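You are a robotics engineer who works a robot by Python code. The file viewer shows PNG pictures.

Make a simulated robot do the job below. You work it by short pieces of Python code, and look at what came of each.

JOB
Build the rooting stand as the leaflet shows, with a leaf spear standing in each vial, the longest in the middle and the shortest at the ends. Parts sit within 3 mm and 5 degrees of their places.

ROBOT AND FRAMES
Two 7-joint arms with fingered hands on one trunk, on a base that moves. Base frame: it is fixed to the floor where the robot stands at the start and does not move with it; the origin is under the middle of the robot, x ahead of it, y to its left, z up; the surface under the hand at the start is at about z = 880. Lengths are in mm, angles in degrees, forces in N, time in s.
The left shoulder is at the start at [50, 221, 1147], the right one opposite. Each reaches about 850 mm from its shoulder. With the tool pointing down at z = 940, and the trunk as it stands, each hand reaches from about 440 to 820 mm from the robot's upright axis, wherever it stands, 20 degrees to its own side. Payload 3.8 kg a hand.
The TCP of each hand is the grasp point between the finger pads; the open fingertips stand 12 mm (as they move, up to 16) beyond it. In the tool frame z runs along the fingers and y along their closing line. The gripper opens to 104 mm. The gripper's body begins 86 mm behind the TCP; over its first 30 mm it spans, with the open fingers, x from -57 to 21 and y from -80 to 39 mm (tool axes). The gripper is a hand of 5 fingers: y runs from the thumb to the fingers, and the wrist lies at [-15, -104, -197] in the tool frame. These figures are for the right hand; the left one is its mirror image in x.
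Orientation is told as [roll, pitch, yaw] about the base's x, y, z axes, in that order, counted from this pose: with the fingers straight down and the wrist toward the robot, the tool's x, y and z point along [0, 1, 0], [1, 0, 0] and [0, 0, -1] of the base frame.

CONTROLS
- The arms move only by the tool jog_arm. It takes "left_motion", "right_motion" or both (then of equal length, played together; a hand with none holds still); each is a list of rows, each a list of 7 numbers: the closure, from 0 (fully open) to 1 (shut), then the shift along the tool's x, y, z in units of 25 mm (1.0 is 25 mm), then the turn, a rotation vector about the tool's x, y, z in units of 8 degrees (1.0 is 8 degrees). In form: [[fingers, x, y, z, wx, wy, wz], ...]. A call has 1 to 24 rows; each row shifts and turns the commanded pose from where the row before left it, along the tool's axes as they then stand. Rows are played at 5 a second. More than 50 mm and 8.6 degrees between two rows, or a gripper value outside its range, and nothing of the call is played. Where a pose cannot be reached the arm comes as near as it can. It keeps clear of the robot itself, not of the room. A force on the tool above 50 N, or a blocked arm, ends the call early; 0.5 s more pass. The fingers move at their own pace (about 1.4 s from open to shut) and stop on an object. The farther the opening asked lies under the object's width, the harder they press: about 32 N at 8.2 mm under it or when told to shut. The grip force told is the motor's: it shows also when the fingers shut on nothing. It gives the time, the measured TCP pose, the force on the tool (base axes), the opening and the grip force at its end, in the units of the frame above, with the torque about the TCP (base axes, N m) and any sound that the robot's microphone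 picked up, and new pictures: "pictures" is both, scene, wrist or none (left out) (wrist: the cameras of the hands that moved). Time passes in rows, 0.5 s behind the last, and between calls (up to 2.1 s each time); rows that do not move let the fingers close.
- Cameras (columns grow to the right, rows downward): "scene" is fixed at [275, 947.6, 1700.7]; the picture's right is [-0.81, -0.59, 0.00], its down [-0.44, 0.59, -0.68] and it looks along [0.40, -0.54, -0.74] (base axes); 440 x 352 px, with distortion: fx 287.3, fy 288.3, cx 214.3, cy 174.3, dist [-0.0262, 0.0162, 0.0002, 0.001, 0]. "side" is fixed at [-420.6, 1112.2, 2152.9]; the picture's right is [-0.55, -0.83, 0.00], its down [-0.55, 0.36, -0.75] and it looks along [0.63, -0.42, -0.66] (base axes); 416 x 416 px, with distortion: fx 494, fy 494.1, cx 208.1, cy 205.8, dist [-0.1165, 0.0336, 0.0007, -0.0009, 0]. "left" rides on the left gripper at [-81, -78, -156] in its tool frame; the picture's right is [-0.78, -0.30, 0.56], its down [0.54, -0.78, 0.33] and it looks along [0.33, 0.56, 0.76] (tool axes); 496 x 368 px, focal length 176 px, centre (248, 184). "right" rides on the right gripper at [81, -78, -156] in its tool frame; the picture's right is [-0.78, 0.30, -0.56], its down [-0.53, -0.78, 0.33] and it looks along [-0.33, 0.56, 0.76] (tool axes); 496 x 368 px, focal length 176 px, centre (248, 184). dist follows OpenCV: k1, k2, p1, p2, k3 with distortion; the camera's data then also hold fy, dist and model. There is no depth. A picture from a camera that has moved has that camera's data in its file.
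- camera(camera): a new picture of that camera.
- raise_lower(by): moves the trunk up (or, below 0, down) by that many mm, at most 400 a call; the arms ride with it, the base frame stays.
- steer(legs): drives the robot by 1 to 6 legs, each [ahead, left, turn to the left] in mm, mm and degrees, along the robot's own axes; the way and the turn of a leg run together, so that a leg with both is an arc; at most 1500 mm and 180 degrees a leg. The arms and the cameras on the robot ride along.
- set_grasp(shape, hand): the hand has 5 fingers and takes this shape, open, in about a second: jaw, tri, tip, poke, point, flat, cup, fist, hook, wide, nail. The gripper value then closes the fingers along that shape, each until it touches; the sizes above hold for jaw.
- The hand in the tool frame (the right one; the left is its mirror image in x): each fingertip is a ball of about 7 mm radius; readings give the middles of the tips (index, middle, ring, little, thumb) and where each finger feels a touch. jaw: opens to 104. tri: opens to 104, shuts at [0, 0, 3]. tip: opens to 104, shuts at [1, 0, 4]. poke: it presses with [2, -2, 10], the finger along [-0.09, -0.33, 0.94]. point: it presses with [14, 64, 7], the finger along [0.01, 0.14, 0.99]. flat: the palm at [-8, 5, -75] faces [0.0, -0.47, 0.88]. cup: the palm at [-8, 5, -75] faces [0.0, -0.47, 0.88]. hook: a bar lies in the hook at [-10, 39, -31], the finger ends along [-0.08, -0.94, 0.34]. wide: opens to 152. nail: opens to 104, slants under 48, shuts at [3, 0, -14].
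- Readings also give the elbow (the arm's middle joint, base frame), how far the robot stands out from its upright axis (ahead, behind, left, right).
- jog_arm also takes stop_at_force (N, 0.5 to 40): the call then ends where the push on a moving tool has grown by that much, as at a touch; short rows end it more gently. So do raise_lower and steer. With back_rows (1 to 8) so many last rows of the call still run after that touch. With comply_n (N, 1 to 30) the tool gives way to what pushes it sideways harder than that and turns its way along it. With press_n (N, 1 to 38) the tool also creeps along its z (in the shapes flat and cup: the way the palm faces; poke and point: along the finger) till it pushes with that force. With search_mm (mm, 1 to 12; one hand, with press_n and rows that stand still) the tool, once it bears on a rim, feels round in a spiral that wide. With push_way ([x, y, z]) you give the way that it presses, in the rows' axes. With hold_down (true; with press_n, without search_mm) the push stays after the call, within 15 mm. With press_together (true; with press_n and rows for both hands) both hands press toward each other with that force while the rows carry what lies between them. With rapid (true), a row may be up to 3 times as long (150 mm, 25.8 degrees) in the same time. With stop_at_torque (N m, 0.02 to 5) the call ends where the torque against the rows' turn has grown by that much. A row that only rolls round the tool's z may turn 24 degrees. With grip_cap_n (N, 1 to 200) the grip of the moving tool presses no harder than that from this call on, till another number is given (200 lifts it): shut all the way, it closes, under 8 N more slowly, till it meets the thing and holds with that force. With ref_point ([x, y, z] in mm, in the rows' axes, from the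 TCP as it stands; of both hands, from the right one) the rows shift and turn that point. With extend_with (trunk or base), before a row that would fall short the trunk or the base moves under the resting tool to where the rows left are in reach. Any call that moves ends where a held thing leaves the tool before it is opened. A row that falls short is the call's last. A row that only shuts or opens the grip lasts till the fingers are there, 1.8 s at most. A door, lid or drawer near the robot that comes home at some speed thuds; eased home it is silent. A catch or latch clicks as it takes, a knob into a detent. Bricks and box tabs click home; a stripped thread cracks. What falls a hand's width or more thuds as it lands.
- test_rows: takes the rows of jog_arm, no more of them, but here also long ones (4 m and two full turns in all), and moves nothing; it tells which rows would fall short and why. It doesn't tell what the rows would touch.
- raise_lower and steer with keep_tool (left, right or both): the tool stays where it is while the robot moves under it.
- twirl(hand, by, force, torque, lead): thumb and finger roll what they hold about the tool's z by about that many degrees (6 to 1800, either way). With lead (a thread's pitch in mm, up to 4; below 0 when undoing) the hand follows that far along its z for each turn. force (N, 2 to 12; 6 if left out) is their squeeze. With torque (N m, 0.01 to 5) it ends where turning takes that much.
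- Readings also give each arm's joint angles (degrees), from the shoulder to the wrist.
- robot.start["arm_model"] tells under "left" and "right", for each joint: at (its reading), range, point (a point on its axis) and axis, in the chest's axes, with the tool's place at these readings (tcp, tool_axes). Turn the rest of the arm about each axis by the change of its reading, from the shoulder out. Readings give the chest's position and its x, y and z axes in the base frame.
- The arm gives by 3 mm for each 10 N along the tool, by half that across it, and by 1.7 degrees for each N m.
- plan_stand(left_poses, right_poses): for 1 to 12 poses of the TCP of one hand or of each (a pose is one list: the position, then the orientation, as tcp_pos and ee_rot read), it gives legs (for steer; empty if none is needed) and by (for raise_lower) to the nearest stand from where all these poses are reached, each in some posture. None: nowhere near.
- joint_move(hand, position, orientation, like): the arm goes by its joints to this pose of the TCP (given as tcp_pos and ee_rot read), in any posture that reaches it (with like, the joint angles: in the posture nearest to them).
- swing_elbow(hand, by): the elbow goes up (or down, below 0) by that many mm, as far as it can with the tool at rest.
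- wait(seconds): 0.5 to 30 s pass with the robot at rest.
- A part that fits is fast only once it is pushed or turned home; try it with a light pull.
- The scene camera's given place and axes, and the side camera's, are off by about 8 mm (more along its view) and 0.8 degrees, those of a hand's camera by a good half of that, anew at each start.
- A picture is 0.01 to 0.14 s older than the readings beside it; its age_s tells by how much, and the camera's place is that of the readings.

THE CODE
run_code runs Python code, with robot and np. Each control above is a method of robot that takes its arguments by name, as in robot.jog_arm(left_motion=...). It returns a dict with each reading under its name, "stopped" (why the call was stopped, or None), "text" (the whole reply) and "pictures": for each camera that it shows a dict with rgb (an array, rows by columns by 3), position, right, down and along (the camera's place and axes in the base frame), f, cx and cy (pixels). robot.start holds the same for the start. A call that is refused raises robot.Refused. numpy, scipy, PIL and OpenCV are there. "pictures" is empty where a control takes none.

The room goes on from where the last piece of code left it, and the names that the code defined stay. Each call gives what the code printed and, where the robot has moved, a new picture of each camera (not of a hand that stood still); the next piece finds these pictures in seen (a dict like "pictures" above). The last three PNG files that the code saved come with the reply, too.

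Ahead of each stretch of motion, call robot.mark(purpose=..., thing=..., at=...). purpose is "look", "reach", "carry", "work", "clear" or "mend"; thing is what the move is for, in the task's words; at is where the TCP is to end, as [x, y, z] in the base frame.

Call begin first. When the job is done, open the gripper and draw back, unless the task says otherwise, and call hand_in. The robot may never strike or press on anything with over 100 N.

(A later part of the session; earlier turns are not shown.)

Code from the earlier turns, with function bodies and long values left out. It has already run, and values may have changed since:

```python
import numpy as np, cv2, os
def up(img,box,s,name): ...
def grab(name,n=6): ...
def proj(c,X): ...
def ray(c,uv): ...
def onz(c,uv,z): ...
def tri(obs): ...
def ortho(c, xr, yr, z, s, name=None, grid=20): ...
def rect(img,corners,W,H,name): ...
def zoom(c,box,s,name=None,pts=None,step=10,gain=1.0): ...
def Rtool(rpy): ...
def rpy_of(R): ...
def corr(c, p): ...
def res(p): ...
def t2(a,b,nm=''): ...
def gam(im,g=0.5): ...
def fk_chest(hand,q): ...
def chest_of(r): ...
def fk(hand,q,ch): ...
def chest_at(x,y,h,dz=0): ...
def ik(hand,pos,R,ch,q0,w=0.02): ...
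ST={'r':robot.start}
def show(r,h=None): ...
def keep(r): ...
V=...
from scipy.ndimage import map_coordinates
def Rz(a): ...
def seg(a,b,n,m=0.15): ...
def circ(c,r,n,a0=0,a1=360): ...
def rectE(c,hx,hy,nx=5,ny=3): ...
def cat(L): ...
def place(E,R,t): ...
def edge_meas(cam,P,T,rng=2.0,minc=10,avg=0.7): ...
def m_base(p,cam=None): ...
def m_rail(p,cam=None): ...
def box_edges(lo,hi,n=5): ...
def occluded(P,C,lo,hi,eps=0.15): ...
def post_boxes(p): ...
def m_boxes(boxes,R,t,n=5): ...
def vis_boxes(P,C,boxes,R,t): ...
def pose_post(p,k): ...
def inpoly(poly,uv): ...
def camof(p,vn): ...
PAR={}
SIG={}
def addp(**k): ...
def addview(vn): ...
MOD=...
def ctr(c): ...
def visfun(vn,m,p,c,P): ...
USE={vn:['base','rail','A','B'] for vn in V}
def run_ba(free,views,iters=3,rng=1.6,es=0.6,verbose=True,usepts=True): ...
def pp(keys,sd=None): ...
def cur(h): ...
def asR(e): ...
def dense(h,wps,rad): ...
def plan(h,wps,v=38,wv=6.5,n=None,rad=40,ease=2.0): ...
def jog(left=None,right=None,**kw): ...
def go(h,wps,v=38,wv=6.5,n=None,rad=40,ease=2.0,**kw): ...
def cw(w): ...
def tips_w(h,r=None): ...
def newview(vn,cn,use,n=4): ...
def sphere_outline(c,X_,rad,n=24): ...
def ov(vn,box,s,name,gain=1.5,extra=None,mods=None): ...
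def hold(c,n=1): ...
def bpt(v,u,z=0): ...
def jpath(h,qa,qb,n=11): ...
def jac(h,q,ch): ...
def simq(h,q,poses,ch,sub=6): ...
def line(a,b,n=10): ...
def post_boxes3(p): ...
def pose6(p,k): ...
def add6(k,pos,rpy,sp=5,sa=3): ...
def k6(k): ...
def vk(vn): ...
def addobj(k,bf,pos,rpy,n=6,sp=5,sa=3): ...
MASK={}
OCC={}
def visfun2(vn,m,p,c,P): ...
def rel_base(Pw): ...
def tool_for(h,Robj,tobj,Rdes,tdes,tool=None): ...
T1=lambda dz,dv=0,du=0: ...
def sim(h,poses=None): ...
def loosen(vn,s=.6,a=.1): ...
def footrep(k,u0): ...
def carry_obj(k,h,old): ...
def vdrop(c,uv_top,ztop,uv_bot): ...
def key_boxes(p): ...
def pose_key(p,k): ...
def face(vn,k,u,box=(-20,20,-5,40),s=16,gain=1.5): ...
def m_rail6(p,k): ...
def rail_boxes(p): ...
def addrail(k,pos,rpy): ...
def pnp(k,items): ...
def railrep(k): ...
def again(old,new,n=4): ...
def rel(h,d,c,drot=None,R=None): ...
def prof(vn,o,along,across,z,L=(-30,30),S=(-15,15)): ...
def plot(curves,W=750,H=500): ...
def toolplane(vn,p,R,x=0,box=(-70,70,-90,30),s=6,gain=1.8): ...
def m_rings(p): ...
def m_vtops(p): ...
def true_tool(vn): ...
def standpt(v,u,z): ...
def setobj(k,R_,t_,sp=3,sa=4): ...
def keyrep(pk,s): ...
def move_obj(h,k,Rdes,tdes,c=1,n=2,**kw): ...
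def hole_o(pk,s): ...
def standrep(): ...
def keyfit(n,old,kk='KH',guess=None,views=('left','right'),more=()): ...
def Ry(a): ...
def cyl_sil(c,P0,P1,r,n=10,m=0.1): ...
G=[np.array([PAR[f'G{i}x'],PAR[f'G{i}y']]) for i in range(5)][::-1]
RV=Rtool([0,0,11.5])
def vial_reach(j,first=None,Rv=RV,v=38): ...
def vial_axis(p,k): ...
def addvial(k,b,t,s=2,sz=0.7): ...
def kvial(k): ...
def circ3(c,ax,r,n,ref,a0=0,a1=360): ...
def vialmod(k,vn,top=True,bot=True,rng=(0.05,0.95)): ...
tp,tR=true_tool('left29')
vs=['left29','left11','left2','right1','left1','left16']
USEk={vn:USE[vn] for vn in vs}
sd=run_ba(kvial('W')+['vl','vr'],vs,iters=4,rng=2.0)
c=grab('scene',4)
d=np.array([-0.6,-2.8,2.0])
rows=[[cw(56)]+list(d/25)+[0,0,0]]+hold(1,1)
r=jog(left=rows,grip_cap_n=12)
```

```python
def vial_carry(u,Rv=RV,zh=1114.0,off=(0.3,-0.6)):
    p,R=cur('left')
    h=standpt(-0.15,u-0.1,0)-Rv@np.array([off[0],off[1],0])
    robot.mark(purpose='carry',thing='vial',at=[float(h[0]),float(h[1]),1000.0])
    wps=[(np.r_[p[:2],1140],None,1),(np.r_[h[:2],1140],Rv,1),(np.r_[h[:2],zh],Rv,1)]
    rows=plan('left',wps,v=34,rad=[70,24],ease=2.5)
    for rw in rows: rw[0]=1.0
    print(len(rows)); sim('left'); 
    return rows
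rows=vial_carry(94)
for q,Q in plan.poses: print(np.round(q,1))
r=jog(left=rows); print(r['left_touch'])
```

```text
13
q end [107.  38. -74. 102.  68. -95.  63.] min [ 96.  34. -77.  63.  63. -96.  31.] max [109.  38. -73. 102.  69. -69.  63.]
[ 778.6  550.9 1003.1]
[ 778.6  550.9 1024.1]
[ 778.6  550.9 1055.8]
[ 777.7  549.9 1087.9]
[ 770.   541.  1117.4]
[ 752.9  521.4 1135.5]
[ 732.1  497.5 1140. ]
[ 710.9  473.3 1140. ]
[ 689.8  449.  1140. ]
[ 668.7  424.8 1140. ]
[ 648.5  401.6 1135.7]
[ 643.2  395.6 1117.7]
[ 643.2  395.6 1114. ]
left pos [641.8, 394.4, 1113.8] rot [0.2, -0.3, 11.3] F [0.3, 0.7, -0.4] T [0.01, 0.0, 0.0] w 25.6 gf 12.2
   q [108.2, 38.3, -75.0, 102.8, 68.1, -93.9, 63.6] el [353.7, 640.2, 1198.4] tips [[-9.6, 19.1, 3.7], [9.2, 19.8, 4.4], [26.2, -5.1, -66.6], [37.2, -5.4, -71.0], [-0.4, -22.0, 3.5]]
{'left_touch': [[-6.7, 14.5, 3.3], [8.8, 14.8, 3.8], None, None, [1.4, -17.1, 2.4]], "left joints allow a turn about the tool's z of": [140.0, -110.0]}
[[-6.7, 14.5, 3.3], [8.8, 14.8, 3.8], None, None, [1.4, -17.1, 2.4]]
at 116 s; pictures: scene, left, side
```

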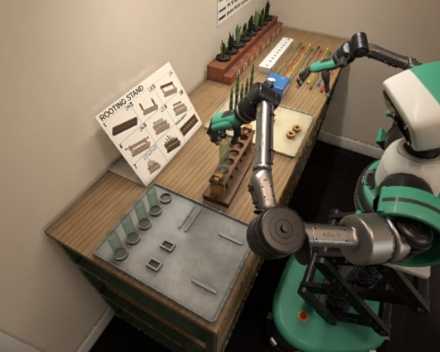

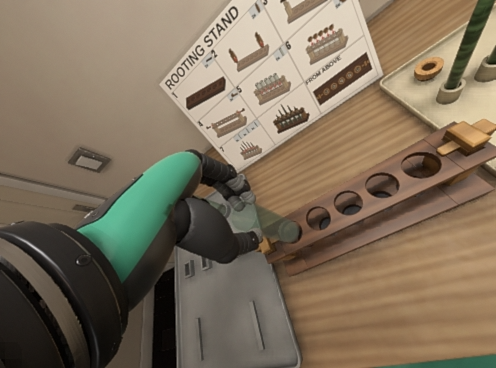

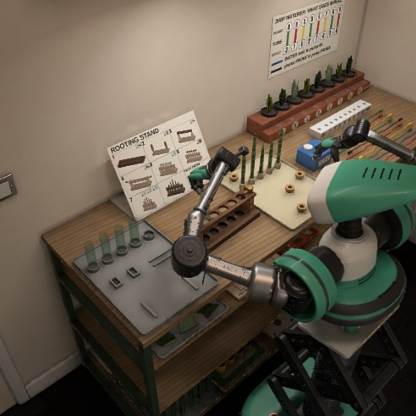

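```python
for vn in ['left28','right28','scene26','side26','left27']: print(vn,USE[vn],vn in MASK, OCC.get(vn))
newview('left30','left',['RH','base','bout','KR'],6); MASK['left30']=MASK['left29']; loosen('left30',1.5,.25)
run_ba(vk('left30'),['left30'],iters=4,rng=2.5)
pt,Rt=true_tool('left30'); print(pt,rpy_of(Rt),cur('left')[0])
t=pt+Rt@np.array([0.8,-0.7,-4.6]); b=t+Rt@np.array([0,0,119.4]); addvial('W',b,t,2,1.5)
m=vialmod('W','left30')
ov('left30',(200,150,360,300),6,'a.png',gain=1.8,extra=MOD[m](PAR)[0])
zoom(V['left30'][1],(200,150,360,300),6,'b.png',gain=1.8)
c=grab('right',6); zoom(c,(0,0,496,368),2,'c.png',step=20,gain=1.4)
```

```text
left28 ['P2s', 'RH', 'base', 'bout', 'KL', 'rings'] True ['P1s', 'KR']
right28 ['RH', 'P1s', 'base', 'KR', 'bout'] False None
scene26 ['RH', 'P2s', 'bout', 'KH'] False None
side26 ['RH', 'P2s', 'bout', 'KH'] False None
left27 ['P2s', 'RH', 'base', 'bout', 'KH'] True ['P1s', 'KR']
left30 RH 158 med|r| px 0.15; left30 base 13 med|r| px 0.43; left30 bout 36 med|r| px 0.08; left30 KR 57 med|r| px 0.4; 
[ 641.7   395.25 1112.83] [ 0.26 -0.25 11.56] [ 641.8  394.4 1113.8]
at 116 s; pictures: a.png, b.png, c.png
```

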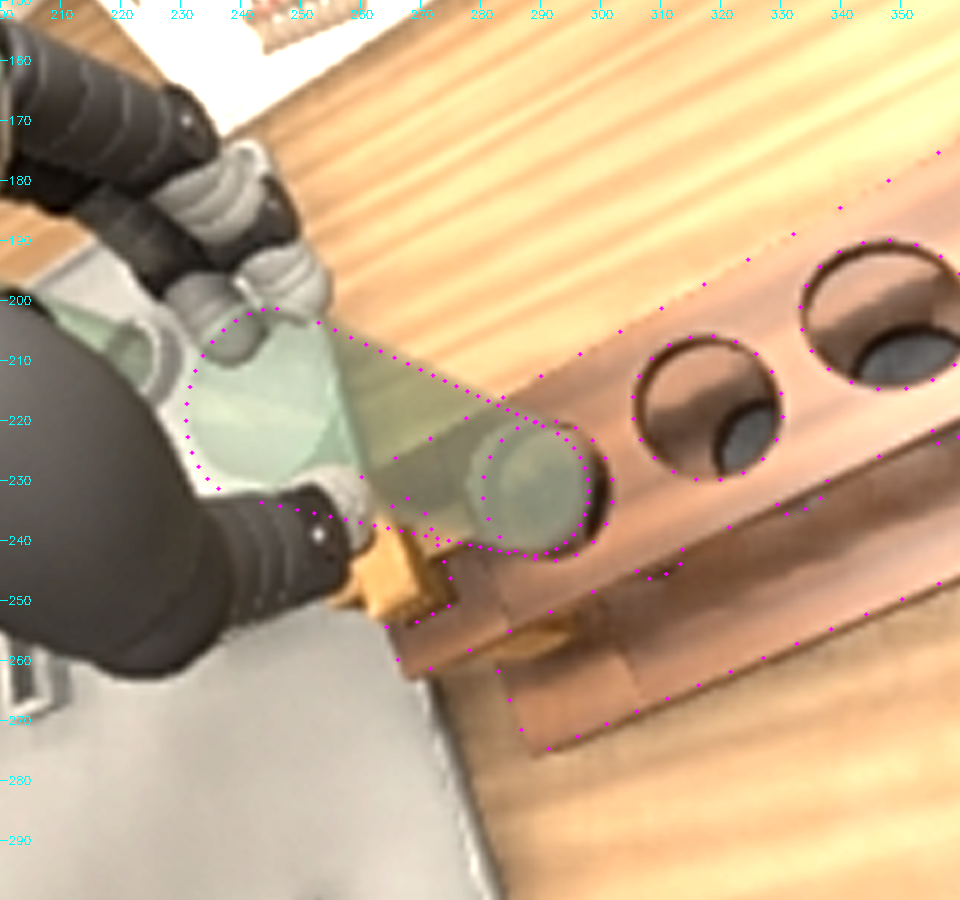

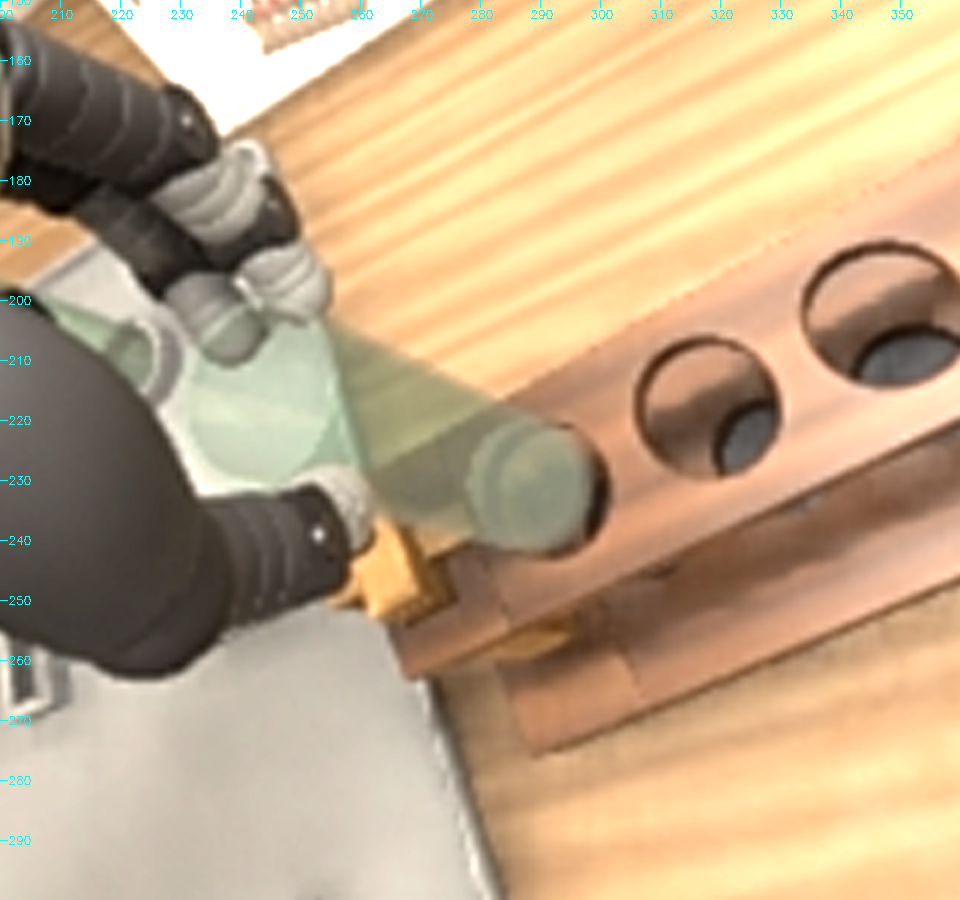

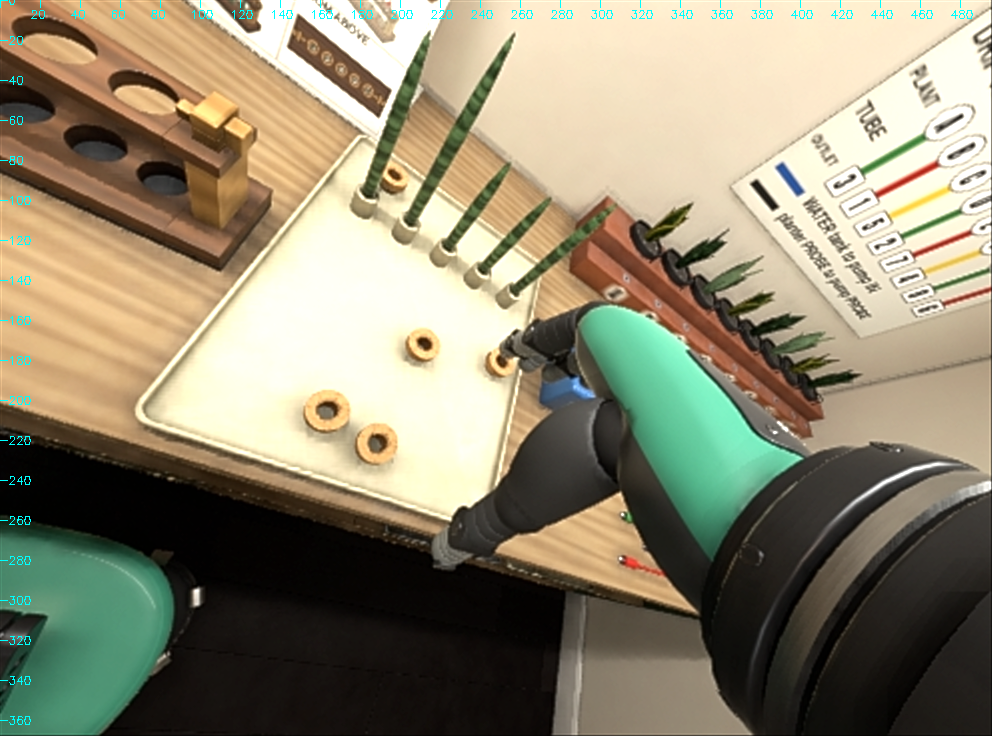

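```python
def vial_fit(vn,k='W',anch=True):
    pt,Rt=true_tool(vn)
    tc=[x for x in ST['r']['left_touch'] if x is not None]
    t=pt+Rt@np.array([0.8,-0.7,-4.6]); b=t+Rt@np.array([0,0,119.4]); addvial(k,b,t,2,1.0)
    SIG[k+'tx']=(t[0],0.6); SIG[k+'ty']=(t[1],0.6)
    m=vialmod(k,vn,top=False,rng=(0.0,0.8)); old=list(USE[vn]); USE[vn]=[m]
    sd=run_ba(kvial(k),[vn],iters=3,rng=1.5); USE[vn]=old
    b,t=vial_axis(PAR,k)
    print('tool',np.round(pt,1),np.round(rpy_of(Rt),2)); print('bottom',np.round(rel_base(b),2),'top',np.round(rel_base(t),2),'in tool',np.round(Rt.T@(b-pt),2),np.round(Rt.T@(t-pt),2)); print({a:round(v,2) for a,v in sd.items()})
    return m,b,t
m,b,t=vial_fit('left30')
ov('left30',(220,180,320,260),10,'a.png',gain=1.8,extra=MOD[m](PAR)[0])
standrep()
```

```text
left30 W@left30 44 med|r| px 0.21; 
tool [ 641.7  395.2 1112.8] [ 0.26 -0.25 11.56]
bottom [-0.6  93.44 93.39] top [ -1.13  93.6  212.81] in tool [ -0.68  -0.04 114.74] [ 0.02 -0.06 -4.68]
{'Wbx': np.float64(0.31), 'Wby': np.float64(0.43), 'Wbz': np.float64(0.97), 'Wtx': np.float64(0.47), 'Wty': np.float64(0.52)}
P1s foot [-0.   0.   0.3] shoulder [-0.   0.   0.3] lean deg [0. 0.]
P2s foot [0.  0.  0.3] shoulder [0.  0.  0.3] lean deg [0. 0.]
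rail [-0.3 -0.2 81.7] [0.0, 0.0, 11.56]
at 116 s; pictures: a.png
```

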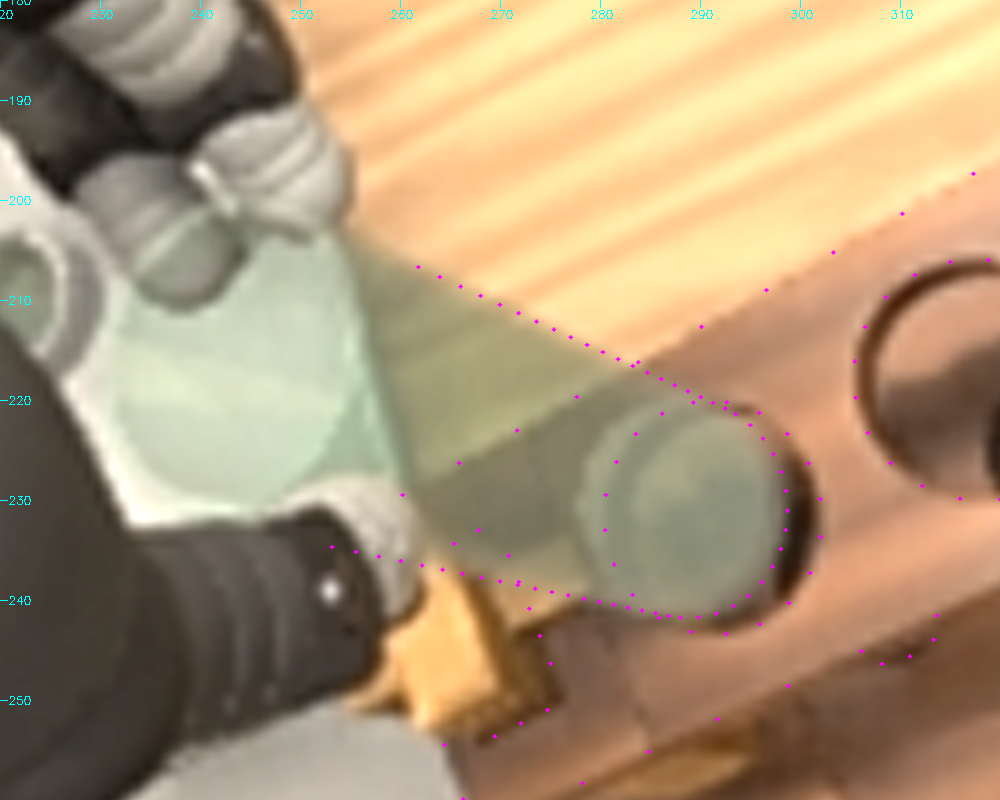

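```python
def vial_down(b,t,u,steps,F=3):
    rb=rel_base(b); rt=rel_base(t); mid=0.6*rb+0.4*rt
    d=Rz(PAR['byaw'])@np.array([-0.15-mid[0],u-0.1-mid[1],0]); print('shift',np.round(d,2))
    rows=[rel('left',(d if i==0 else np.zeros(3))+[0,0,-s],1) for i,s in enumerate(steps)]
    return jog(left=rows,stop_at_force=F)
z0=cur('left')[0][2]
r=vial_down(b,t,94,[5,5,5,5]+[14]*5+[3,3,3]+[2]*8)
print(z0-cur('left')[0][2], r['left_touch'])
```

```text
shift [0.57 0.52 0.  ]
left pos [642.4, 396.0, 1001.1] rot [0.2, -0.3, 11.3] F [0.2, -1.1, 0.6] T [-0.04, 0.01, 0.01] w 24.4 gf 12.2
   q [99.1, 42.6, -81.7, 110.4, 58.5, -85.3, 70.0] el [347.4, 653.1, 1154.1] tips [[-9.6, 19.1, 3.7], [9.2, 19.8, 4.4], [26.2, -5.1, -66.6], [37.2, -5.4, -71.0], [0.7, -22.1, 3.0]]
STOPPED stopped in row 20 (left hand): the force on the tool changed by as much as was asked; the commanded pose now lies on the row's line, as far along as the tool got
{'left_touch': [[-6.4, 14.5, 3.9], [7.2, 14.5, 3.7], None, None, [0.6, -18.0, 2.8]], "left joints allow a turn about the tool's z of": [160.0, -140.0], 'stopped in row 20 (left hand)': "the force on the tool changed by as much as was asked; the commanded pose now lies on the row's line, as far along as the tool got"}
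112.69999999999993 [[-6.4, 14.5, 3.9], [7.2, 14.5, 3.7], None, None, [0.6, -18.0, 2.8]]
at 122 s; pictures: scene, left, side
```

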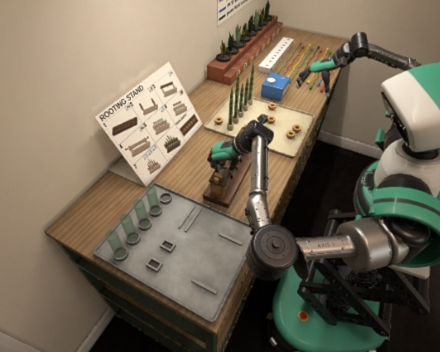

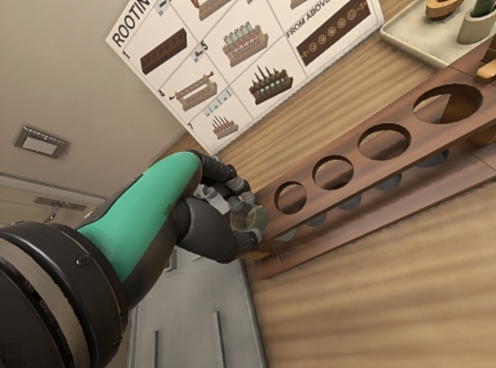

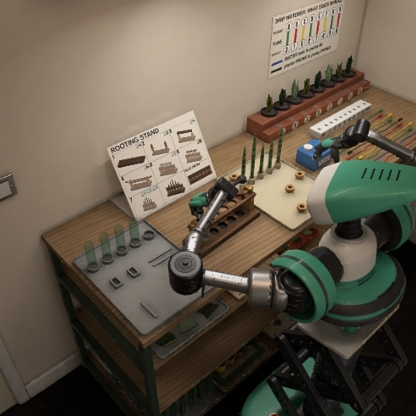

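```python
again('left30','left31',6); USE['left31']=['RH','base','bout']; loosen('left31',1.5,.25)
run_ba(vk('left31'),['left31'],iters=4,rng=2.5)
pt,Rt=true_tool('left31'); print(pt,rpy_of(Rt),rel_base(pt))
addvial('W',standpt(0,94,885.4),standpt(0,94,0)); m=vialmod('W','left31')
ov('left31',(210,160,370,290),6,'a.png',gain=1.8,extra=MOD[m](PAR)[0])
zoom(V['left31'][1],(210,160,370,290),6,'b.png',gain=2)
c=grab('scene',6); zoom(c,(180,120,280,220),9,'c.png',gain=1.6)
```

```text
left31 RH 127 med|r| px 0.11; left31 base 30 med|r| px 0.33; left31 bout 26 med|r| px 0.19; 
[ 643.28  396.12 1001.85] [ 0.39 -0.44 11.38] [ 0.67 94.13 97.16]
at 122 s; pictures: a.png, b.png, c.png
```

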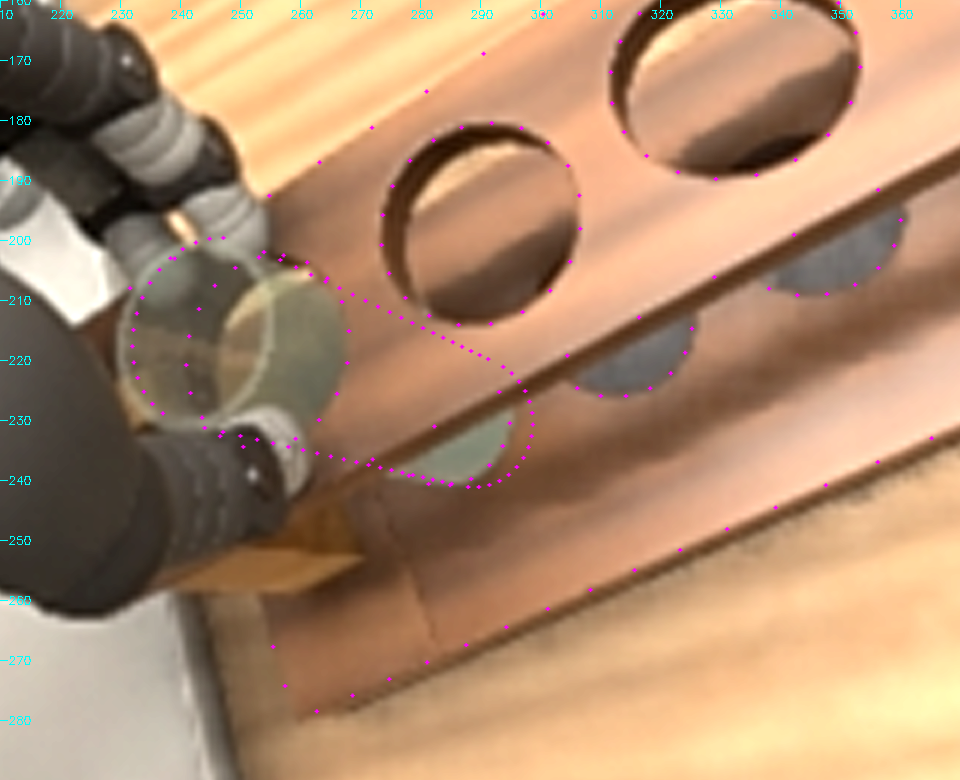

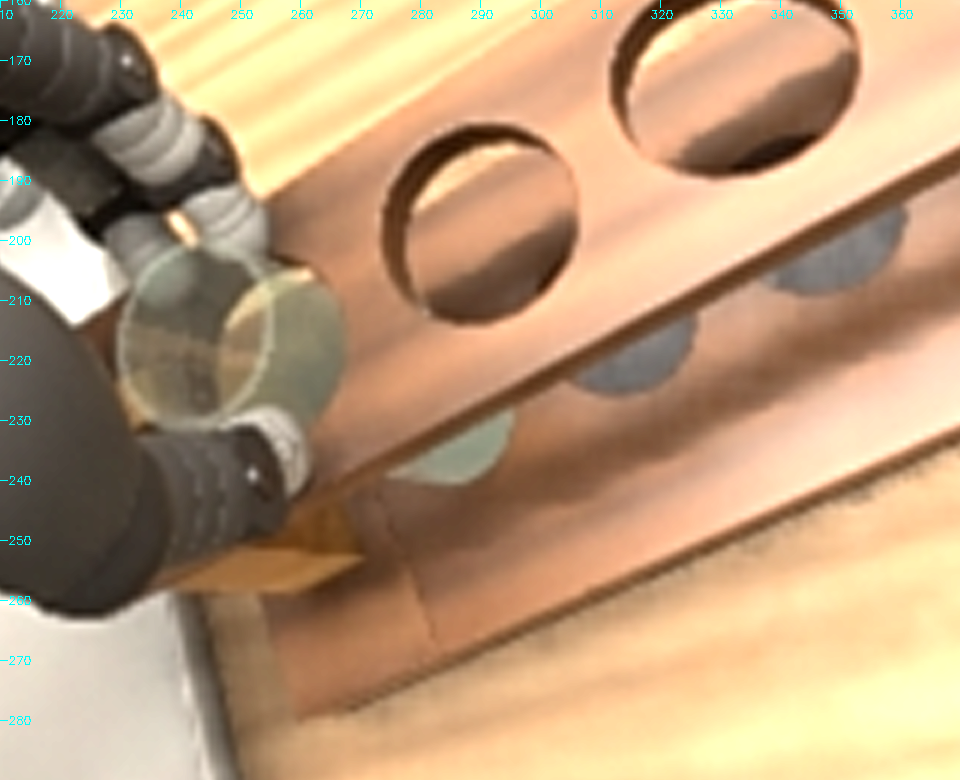

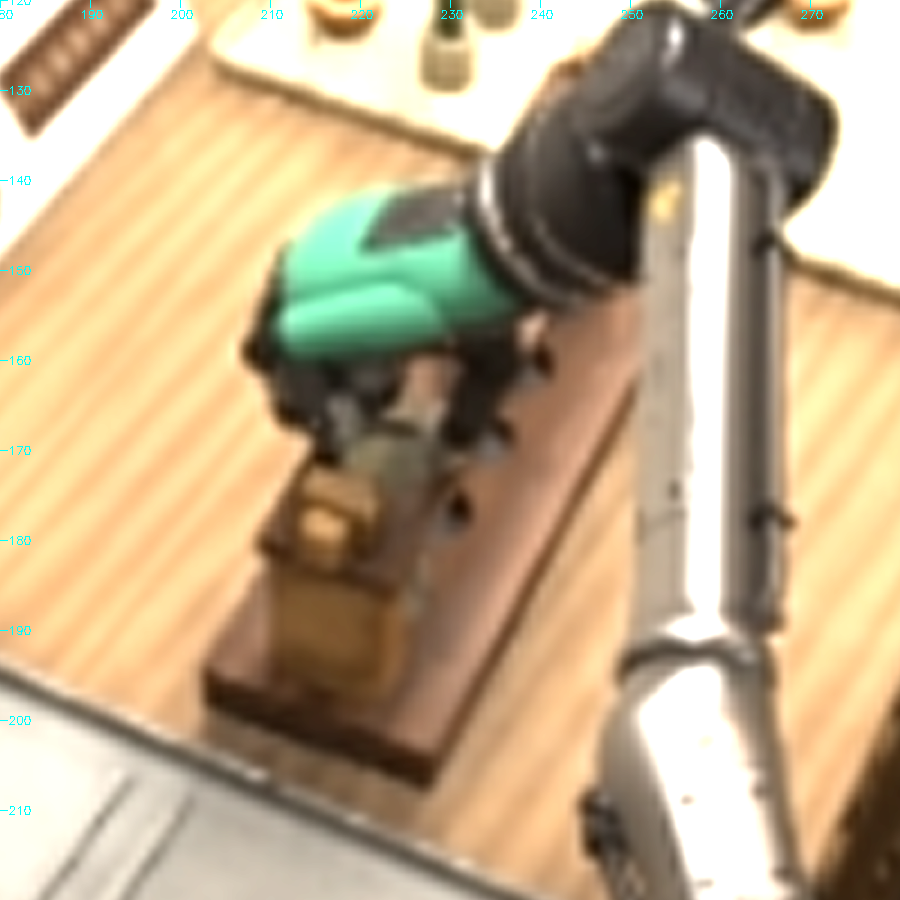

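```python
ex=np.vstack([circ(standpt(0,u,z),17.8,40)[0] for u in (47,0,-47) for z in (904.7,885.4)])
zoom(camof(PAR,'left30'),(300,170,400,240),10,'a.png',gain=2.0,pts=proj(camof(PAR,'left30'),ex))
newview('right31','right',['RH','P1s','base','KR','bout'],6); loosen('right31',1,.15); run_ba(vk('right31'),['right31'],iters=3)
ex=np.vstack([circ(standpt(0,u,z),17.8,40)[0] for u in (0,-47,-94) for z in (904.7,885.4)])
zoom(camof(PAR,'right31'),(0,35,100,105),10,'b.png',gain=2.5,pts=proj(camof(PAR,'right31'),ex))
# top circle of the vial in left31
c=camof(PAR,'left31'); addp(Tx=(642.6,3),Ty=(395.9,3),Tz=(1006,4))
MOD['T']=lambda p: circ([p['Tx'],p['Ty'],p['Tz']],16.5,48)
USE['left31']=['T']; M0=MASK.pop('left31'); sd=run_ba(['Tx','Ty','Tz'],['left31'],iters=4,rng=2.0); MASK['left31']=M0
print(rel_base([PAR['Tx'],PAR['Ty'],PAR['Tz']]),PAR['Tz'],sd)
zoom(c,(220,190,280,245),16,'c.png',gain=2,pts=proj(c,MOD['T'](PAR)[0])); USE['left31']=['RH','base','bout']
```

```text
right31 RH 60 med|r| px 0.2; right31 P1s 61 med|r| px 0.18; right31 base 47 med|r| px 0.18; right31 KR 61 med|r| px 0.13; right31 bout 23 med|r| px 0.06; 
left31 T 19 med|r| px 0.12; 
[ -1.09  94.86 102.77] 1007.461822333932 {'Tx': np.float64(0.8890109000569921), 'Ty': np.float64(1.4412384827638753), 'Tz': np.float64(2.5605807191014343)}
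at 122 s; pictures: a.png, b.png, c.png
```

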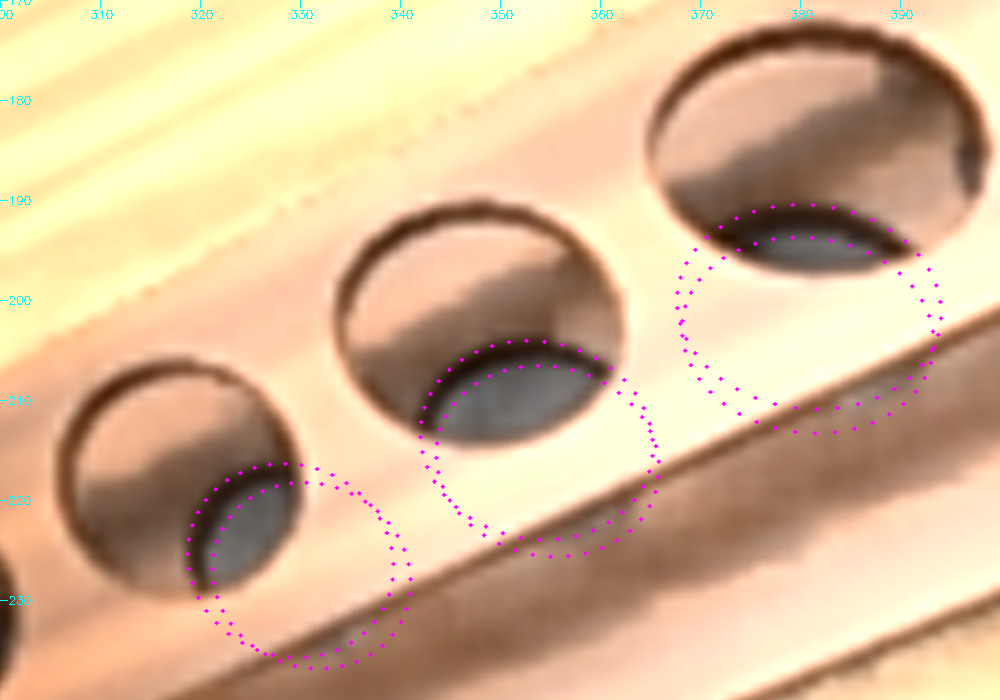

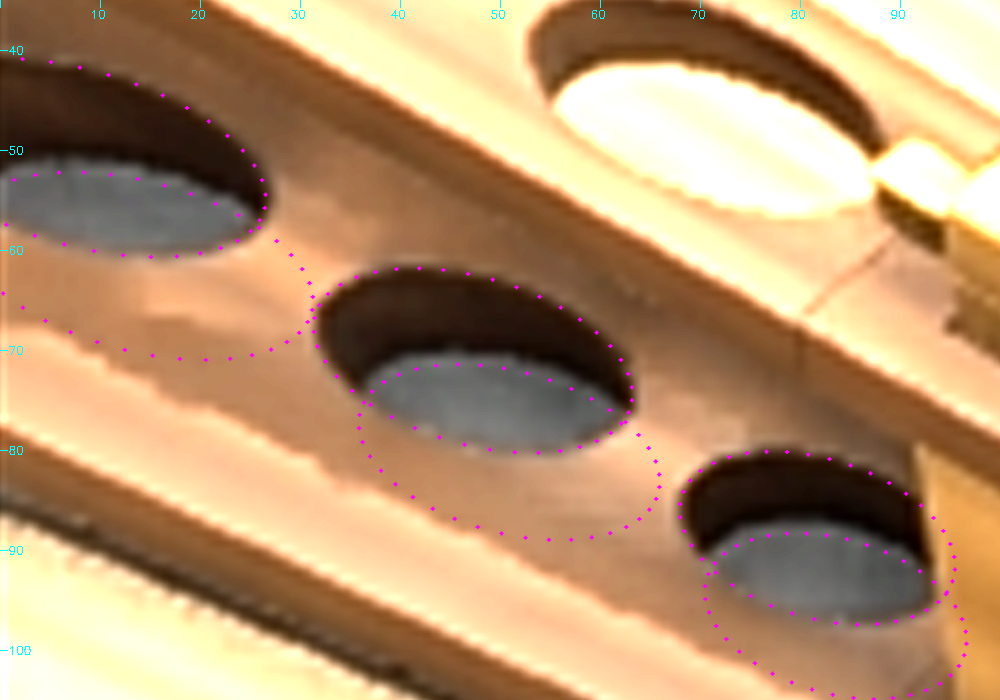

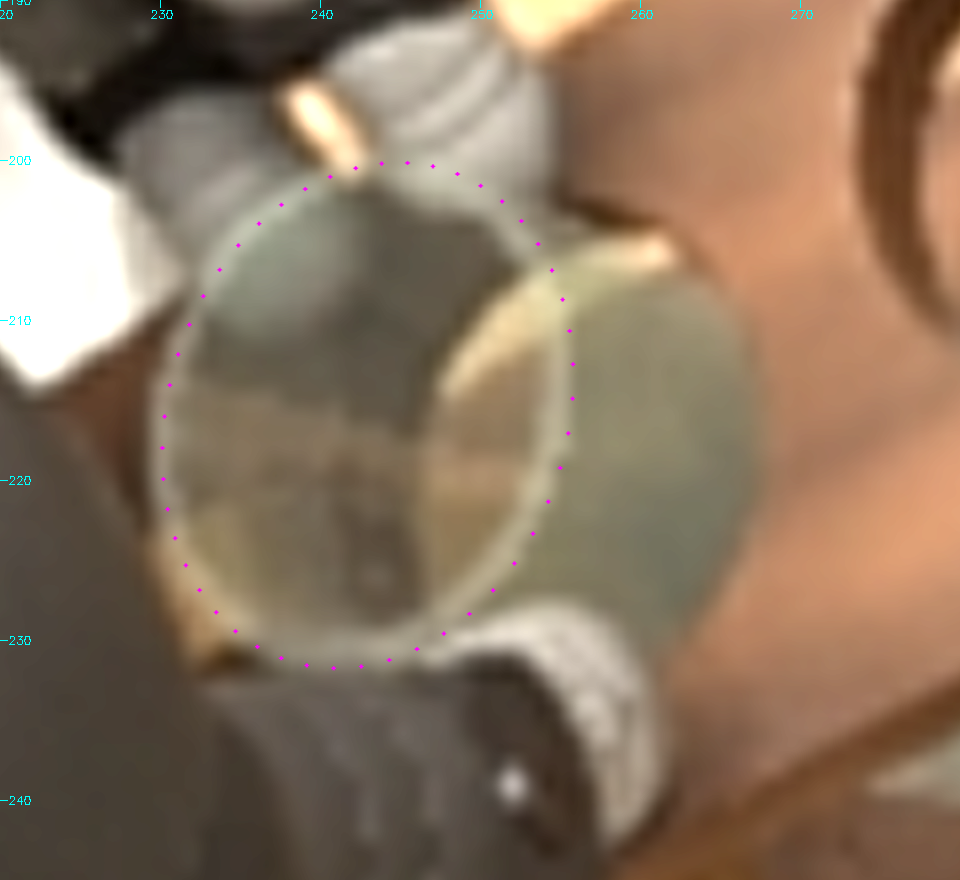

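```python
def vial_release():
    p,R=cur('left'); robot.mark(purpose='clear',thing='vial',at=[float(p[0]),float(p[1]),float(p[2]+45)])
    return jog(left=hold(cw(56),1))
def vial_look(j,vn):
    newview(vn,'left',['rings','bout','base','P2s'],6); MASK[vn]=MASK['left29']; loosen(vn,1.2,.2)
    run_ba(vk(vn),[vn],iters=3,rng=2.0)
    pt,Rt=true_tool(vn); addvial('W',np.r_[G[j],885.5],G[j],1.5,0.5)
    m=vialmod('W',vn); USE[vn]=USE[vn]+[m]
    sd=run_ba(kvial('W')+vk(vn),[vn],iters=3,rng=2.0)
    pt,Rt=true_tool(vn); b,t=vial_axis(PAR,'W'); tt=Rt.T@(t-pt)
    print('tool',np.round(pt,1),np.round(rpy_of(Rt),2),'vial b',np.round(b,1),'t',np.round(t,1),'top in tool',np.round(tt,2))
    ov(vn,(200,160,330,270),8,'a.png',gain=1.6)
    return tt
r=vial_release()
p,R=cur('left')
r=vial_reach(1,first=p+[0,0,48])
tt=vial_look(1,'left32')
```

```text
left pos [642.4, 396.4, 1000.6] rot [0.2, -0.3, 11.3] F [-0.3, -0.2, 0.3] T [0.04, 0.02, 0.0] w 56.1 gf 0.0
   q [99.0, 42.7, -81.7, 110.4, 58.5, -85.3, 70.0] el [347.3, 656.3, 1149.3] tips [[-9.1, 35.2, 4.9], [9.5, 34.5, 4.3], [24.8, -6.1, -55.9], [36.7, -7.6, -63.7], [0.6, -35.6, 2.6]]
{'left_mean force': [0.12, -0.16, 0.51], 'right_mean force': [0.08, -0.01, -0.05], "left joints allow a turn about the tool's z of": [160.0, -140.0]}
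12
q end [ 97.  43. -78.  66.  68. -67.  28.] min [ 97.  42. -81.  65.  59. -88.  27.] max [103.  46. -77. 110.  69. -67.  70.]
left pos [771.4, 609.6, 999.8] rot [0.0, 0.1, 11.7] F [0.3, 0.1, 0.0] T [0.01, 0.0, -0.02] w 56.0 gf 0.1
   q [97.8, 43.0, -78.5, 66.2, 68.3, -66.8, 28.2] el [345.3, 658.9, 1145.6] tips [[-9.1, 35.2, 4.9], [9.5, 34.5, 4.3], [24.8, -7.1, -54.6], [37.9, -8.0, -61.4], [0.6, -35.6, 2.6]]
{"left joints allow a turn about the tool's z of": [50.0, -70.0]}
left32 rings 90 med|r| px 0.36; left32 bout 3 med|r| px 0.17; 
left32 rings 92 med|r| px 0.28; left32 bout 3 med|r| px 0.12; left32 W@left32 53 med|r| px 0.4; 
tool [770.4 609.4 999.5] [ 0.09  0.21 11.73] vial b [769.2 613.4 885.7] t [ 768.6  613.  1005.1] top in tool [ 3.87 -1.06 -5.61]
at 127 s; pictures: scene, left, side, a.png
```

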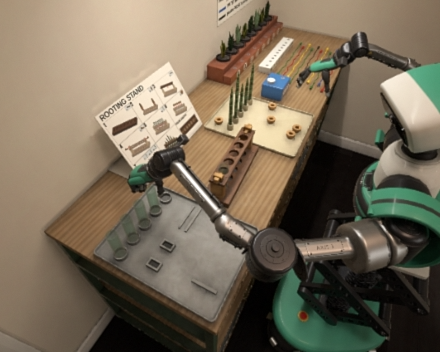

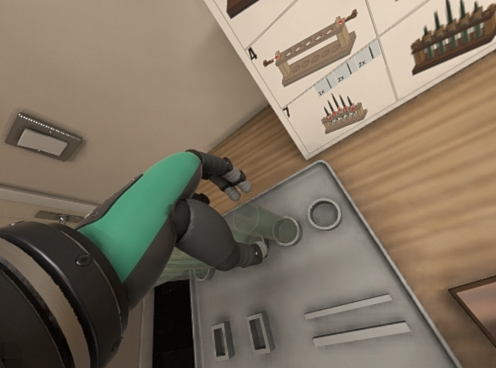

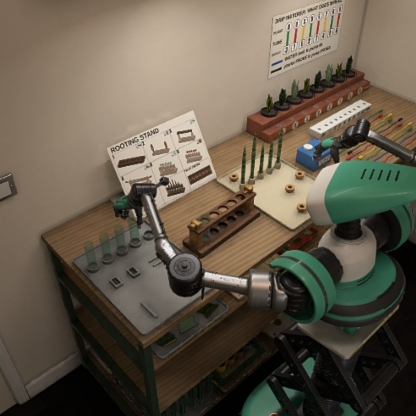

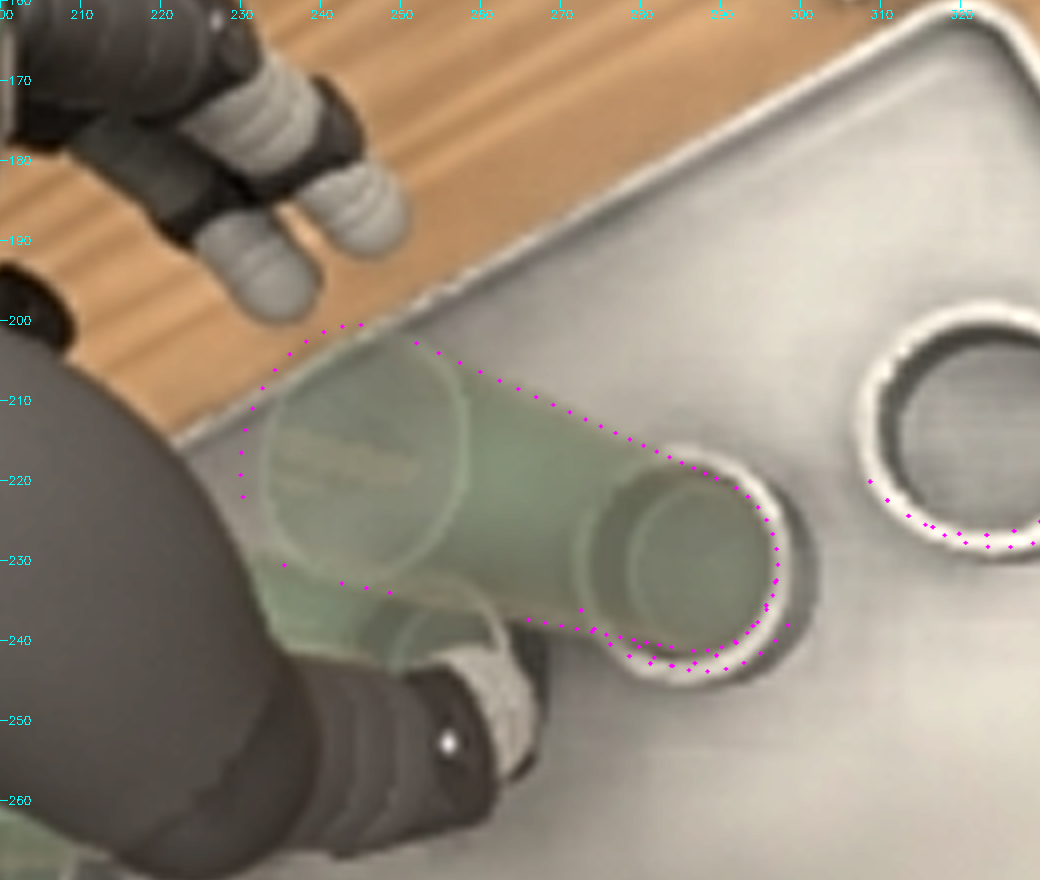

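```python
def ridge_fit(c,c0,r,rng=6,dr=1.6,a0=0,a1=360,sign=1,n=72,st=0.25):
    img=c['rgbf'].mean(2); best=[]
    P0=[circ([0,0,0],rr,n,a0,a1)[0] for rr in (r,r-dr,r+dr)]
    def sc(x,y):
        v=[map_coordinates(img,proj(c,P+[x,y,c0[2]]).T[::-1],order=1) for P in P0]
        g=sign*np.minimum(sign*(v[0]-v[1]),sign*(v[0]-v[2]))*sign
        return np.mean(np.clip(g,-2,8))
    xs=np.arange(-rng,rng+.01,0.75); S=np.array([[sc(c0[0]+x,c0[1]+y) for y in xs] for x in xs]); i,j=np.unravel_index(S.argmax(),S.shape); x0,y0=c0[0]+xs[i],c0[1]+xs[j]
    xs=np.arange(-.8,.81,0.1); S=np.array([[sc(x0+x,y0+y) for y in xs] for x in xs]); i,j=np.unravel_index(S.argmax(),S.shape)
    return np.array([x0+xs[i],y0+xs[j],c0[2]]),S.max()
def rawcam(vn):
    p=dict(PAR); p.update({k:0 for k in vk(vn)}); return camof(p,vn)
def rawtool(vn):
    sv={k:PAR[k] for k in vk(vn)}; PAR.update({k:0 for k in sv}); o=true_tool(vn); PAR.update(sv); return o
for vn,g in (('left29',G[0]),('left32',G[1])):
  for z in (1003,1005,1007):
    c=rawcam(vn); pt,Rt=rawtool(vn); t,s=ridge_fit(c,np.r_[g,z],15.5)
    print(vn,np.round(pt,1),np.round(t,1),round(s,2),np.round(Rt.T@(t-pt),2))
t,s=ridge_fit(c,np.r_[g,1005],15.5)
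ex=np.vstack([circ(t,15.5,36)[0],circ(t-[0,0,119.4],16.5,36)[0]]+[q[0] for q in cyl_sil(c,t,t-[0,0,119.4],16.5,15,0)])
zoom(c,(220,180,340,260),9,'a.png',gain=1.6,pts=proj(c,ex))
```

```text
left29 [ 781.4  553.  1001.6] [ 778.5  552.2 1003. ] 1.93 [-0.25 -3.05 -1.4 ]
left29 [ 781.4  553.  1001.6] [ 777.8  551.1 1005. ] 2.53 [-1.2  -3.91 -3.4 ]
left29 [ 781.4  553.  1001.6] [ 777.3  549.9 1007. ] 3.0 [-2.23 -4.68 -5.4 ]
left32 [771.5 609.9 999.8] [ 769.   611.9 1003. ] 2.7 [ 2.44 -2.   -3.2 ]
left32 [771.5 609.9 999.8] [ 768.3  610.8 1005. ] 3.45 [ 1.46 -2.92 -5.19]
left32 [771.5 609.9 999.8] [ 767.6  609.6 1007. ] 3.62 [ 0.43 -3.85 -7.19]
at 127 s; pictures: a.png
```

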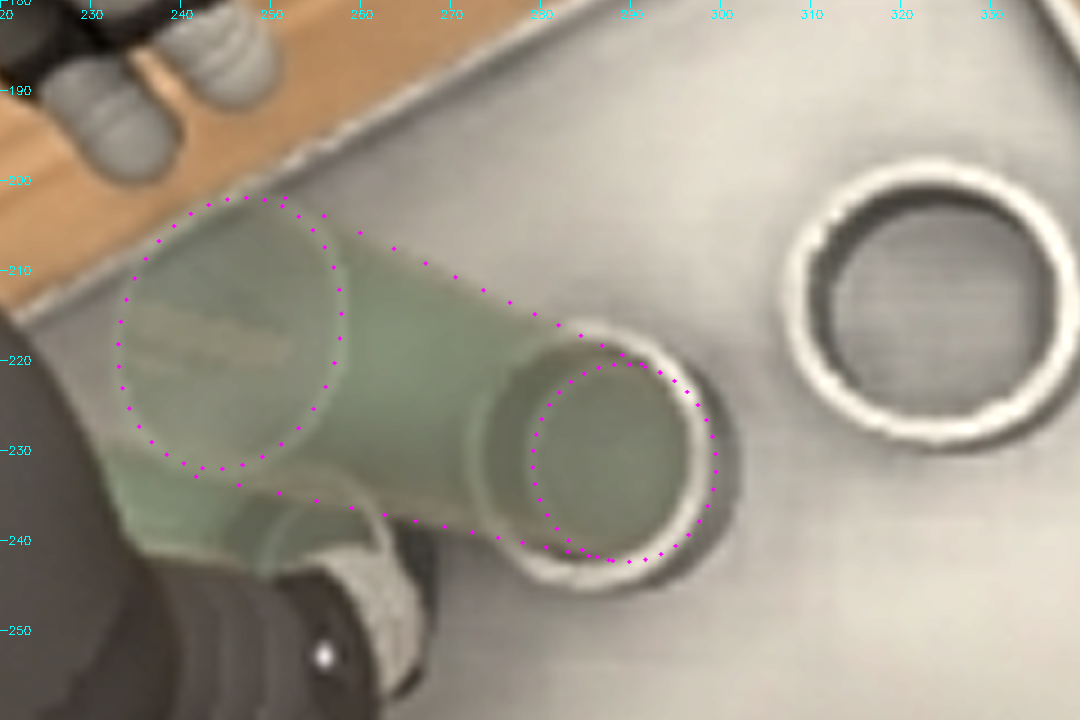

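```python
def vial_grip(d):
    rows=[[cw(56)]+[float(x) for x in np.array(d)/25]+[0,0,0]]+hold(1,1)
    r=jog(left=rows,grip_cap_n=12); tc=r['left_touch']; 
    assert tc[0] and tc[1] and tc[4] and 21<r['left_width']<30
    return r
def hover_look(vn):
    newview(vn,'left',['RH','base','bout','KR'],6); MASK[vn]=MASK['left29']; loosen(vn,1.5,.25)
    run_ba(vk(vn),[vn],iters=4,rng=2.5)
    m,b,t=vial_fit(vn)
    ov(vn,(220,170,350,270),8,'a.png',gain=1.8,extra=MOD[m](PAR)[0])
    return b,t
vial_grip([1.8,-1.9,0])
r=jog(left=vial_carry(47,zh=1112))
b,t=hover_look('left33')
```

```text
left pos [769.2, 613.9, 1000.0] rot [0.0, 0.1, 11.7] F [-0.1, 1.3, 0.1] T [0.01, 0.0, 0.0] w 25.6 gf 7.7
   q [97.6, 43.8, -78.3, 67.2, 68.2, -66.9, 28.4] el [344.3, 658.2, 1143.8] tips [[-8.7, 20.6, 4.1], [9.0, 17.8, 3.9], [25.0, -7.7, -59.8], [36.0, -8.1, -66.1], [-0.7, -22.7, 2.7]]
{'left_touch': [[-7.4, 15.0, 3.8], [5.9, 13.0, 4.3], None, None, [-1.9, -17.6, 3.2]], "left joints allow a turn about the tool's z of": [50.0, -80.0]}
15
q end [111.  30. -77.  98.  69. -94.  67.] min [ 98.  30. -78.  60.  68. -96.  23.] max [113.  43. -75.  98.  71. -67.  67.]
left pos [650.3, 349.3, 1112.7] rot [-0.1, 0.1, 11.4] F [-0.4, -0.2, -1.1] T [0.0, 0.0, -0.03] w 23.3 gf 8.1
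   q [109.7, 30.5, -76.1, 98.2, 67.8, -95.0, 66.9] el [381.0, 607.0, 1203.2] tips [[-8.8, 18.6, 4.1], [8.0, 15.8, 3.8], [25.3, -4.4, -65.8], [37.4, -6.7, -70.8], [-0.7, -22.7, 2.7]]
{'left_touch': [[-7.4, 15.2, 4.0], [5.2, 12.0, 4.2], None, None, [-2.1, -17.9, 3.3]], "left joints allow a turn about the tool's z of": [140.0, -100.0]}
left33 RH 141 med|r| px 0.17; left33 base 12 med|r| px 0.37; left33 bout 36 med|r| px 0.12; left33 KR 56 med|r| px 0.49; 
left33 W@left33 21 med|r| px 0.53; 
tool [ 650.5  349.8 1111.5] [ 0.08  0.23 11.58]
bottom [-3.09 46.12 91.8 ] top [ -2.34  48.2  211.22] in tool [ -1.35  -1.06 115.03] [ 0.9  -0.78 -4.39]
{'Wbx': np.float64(0.42), 'Wby': np.float64(0.55), 'Wbz': np.float64(0.98), 'Wtx': np.float64(0.54), 'Wty': np.float64(0.57)}
at 132 s; pictures: scene, left, side, a.png
```

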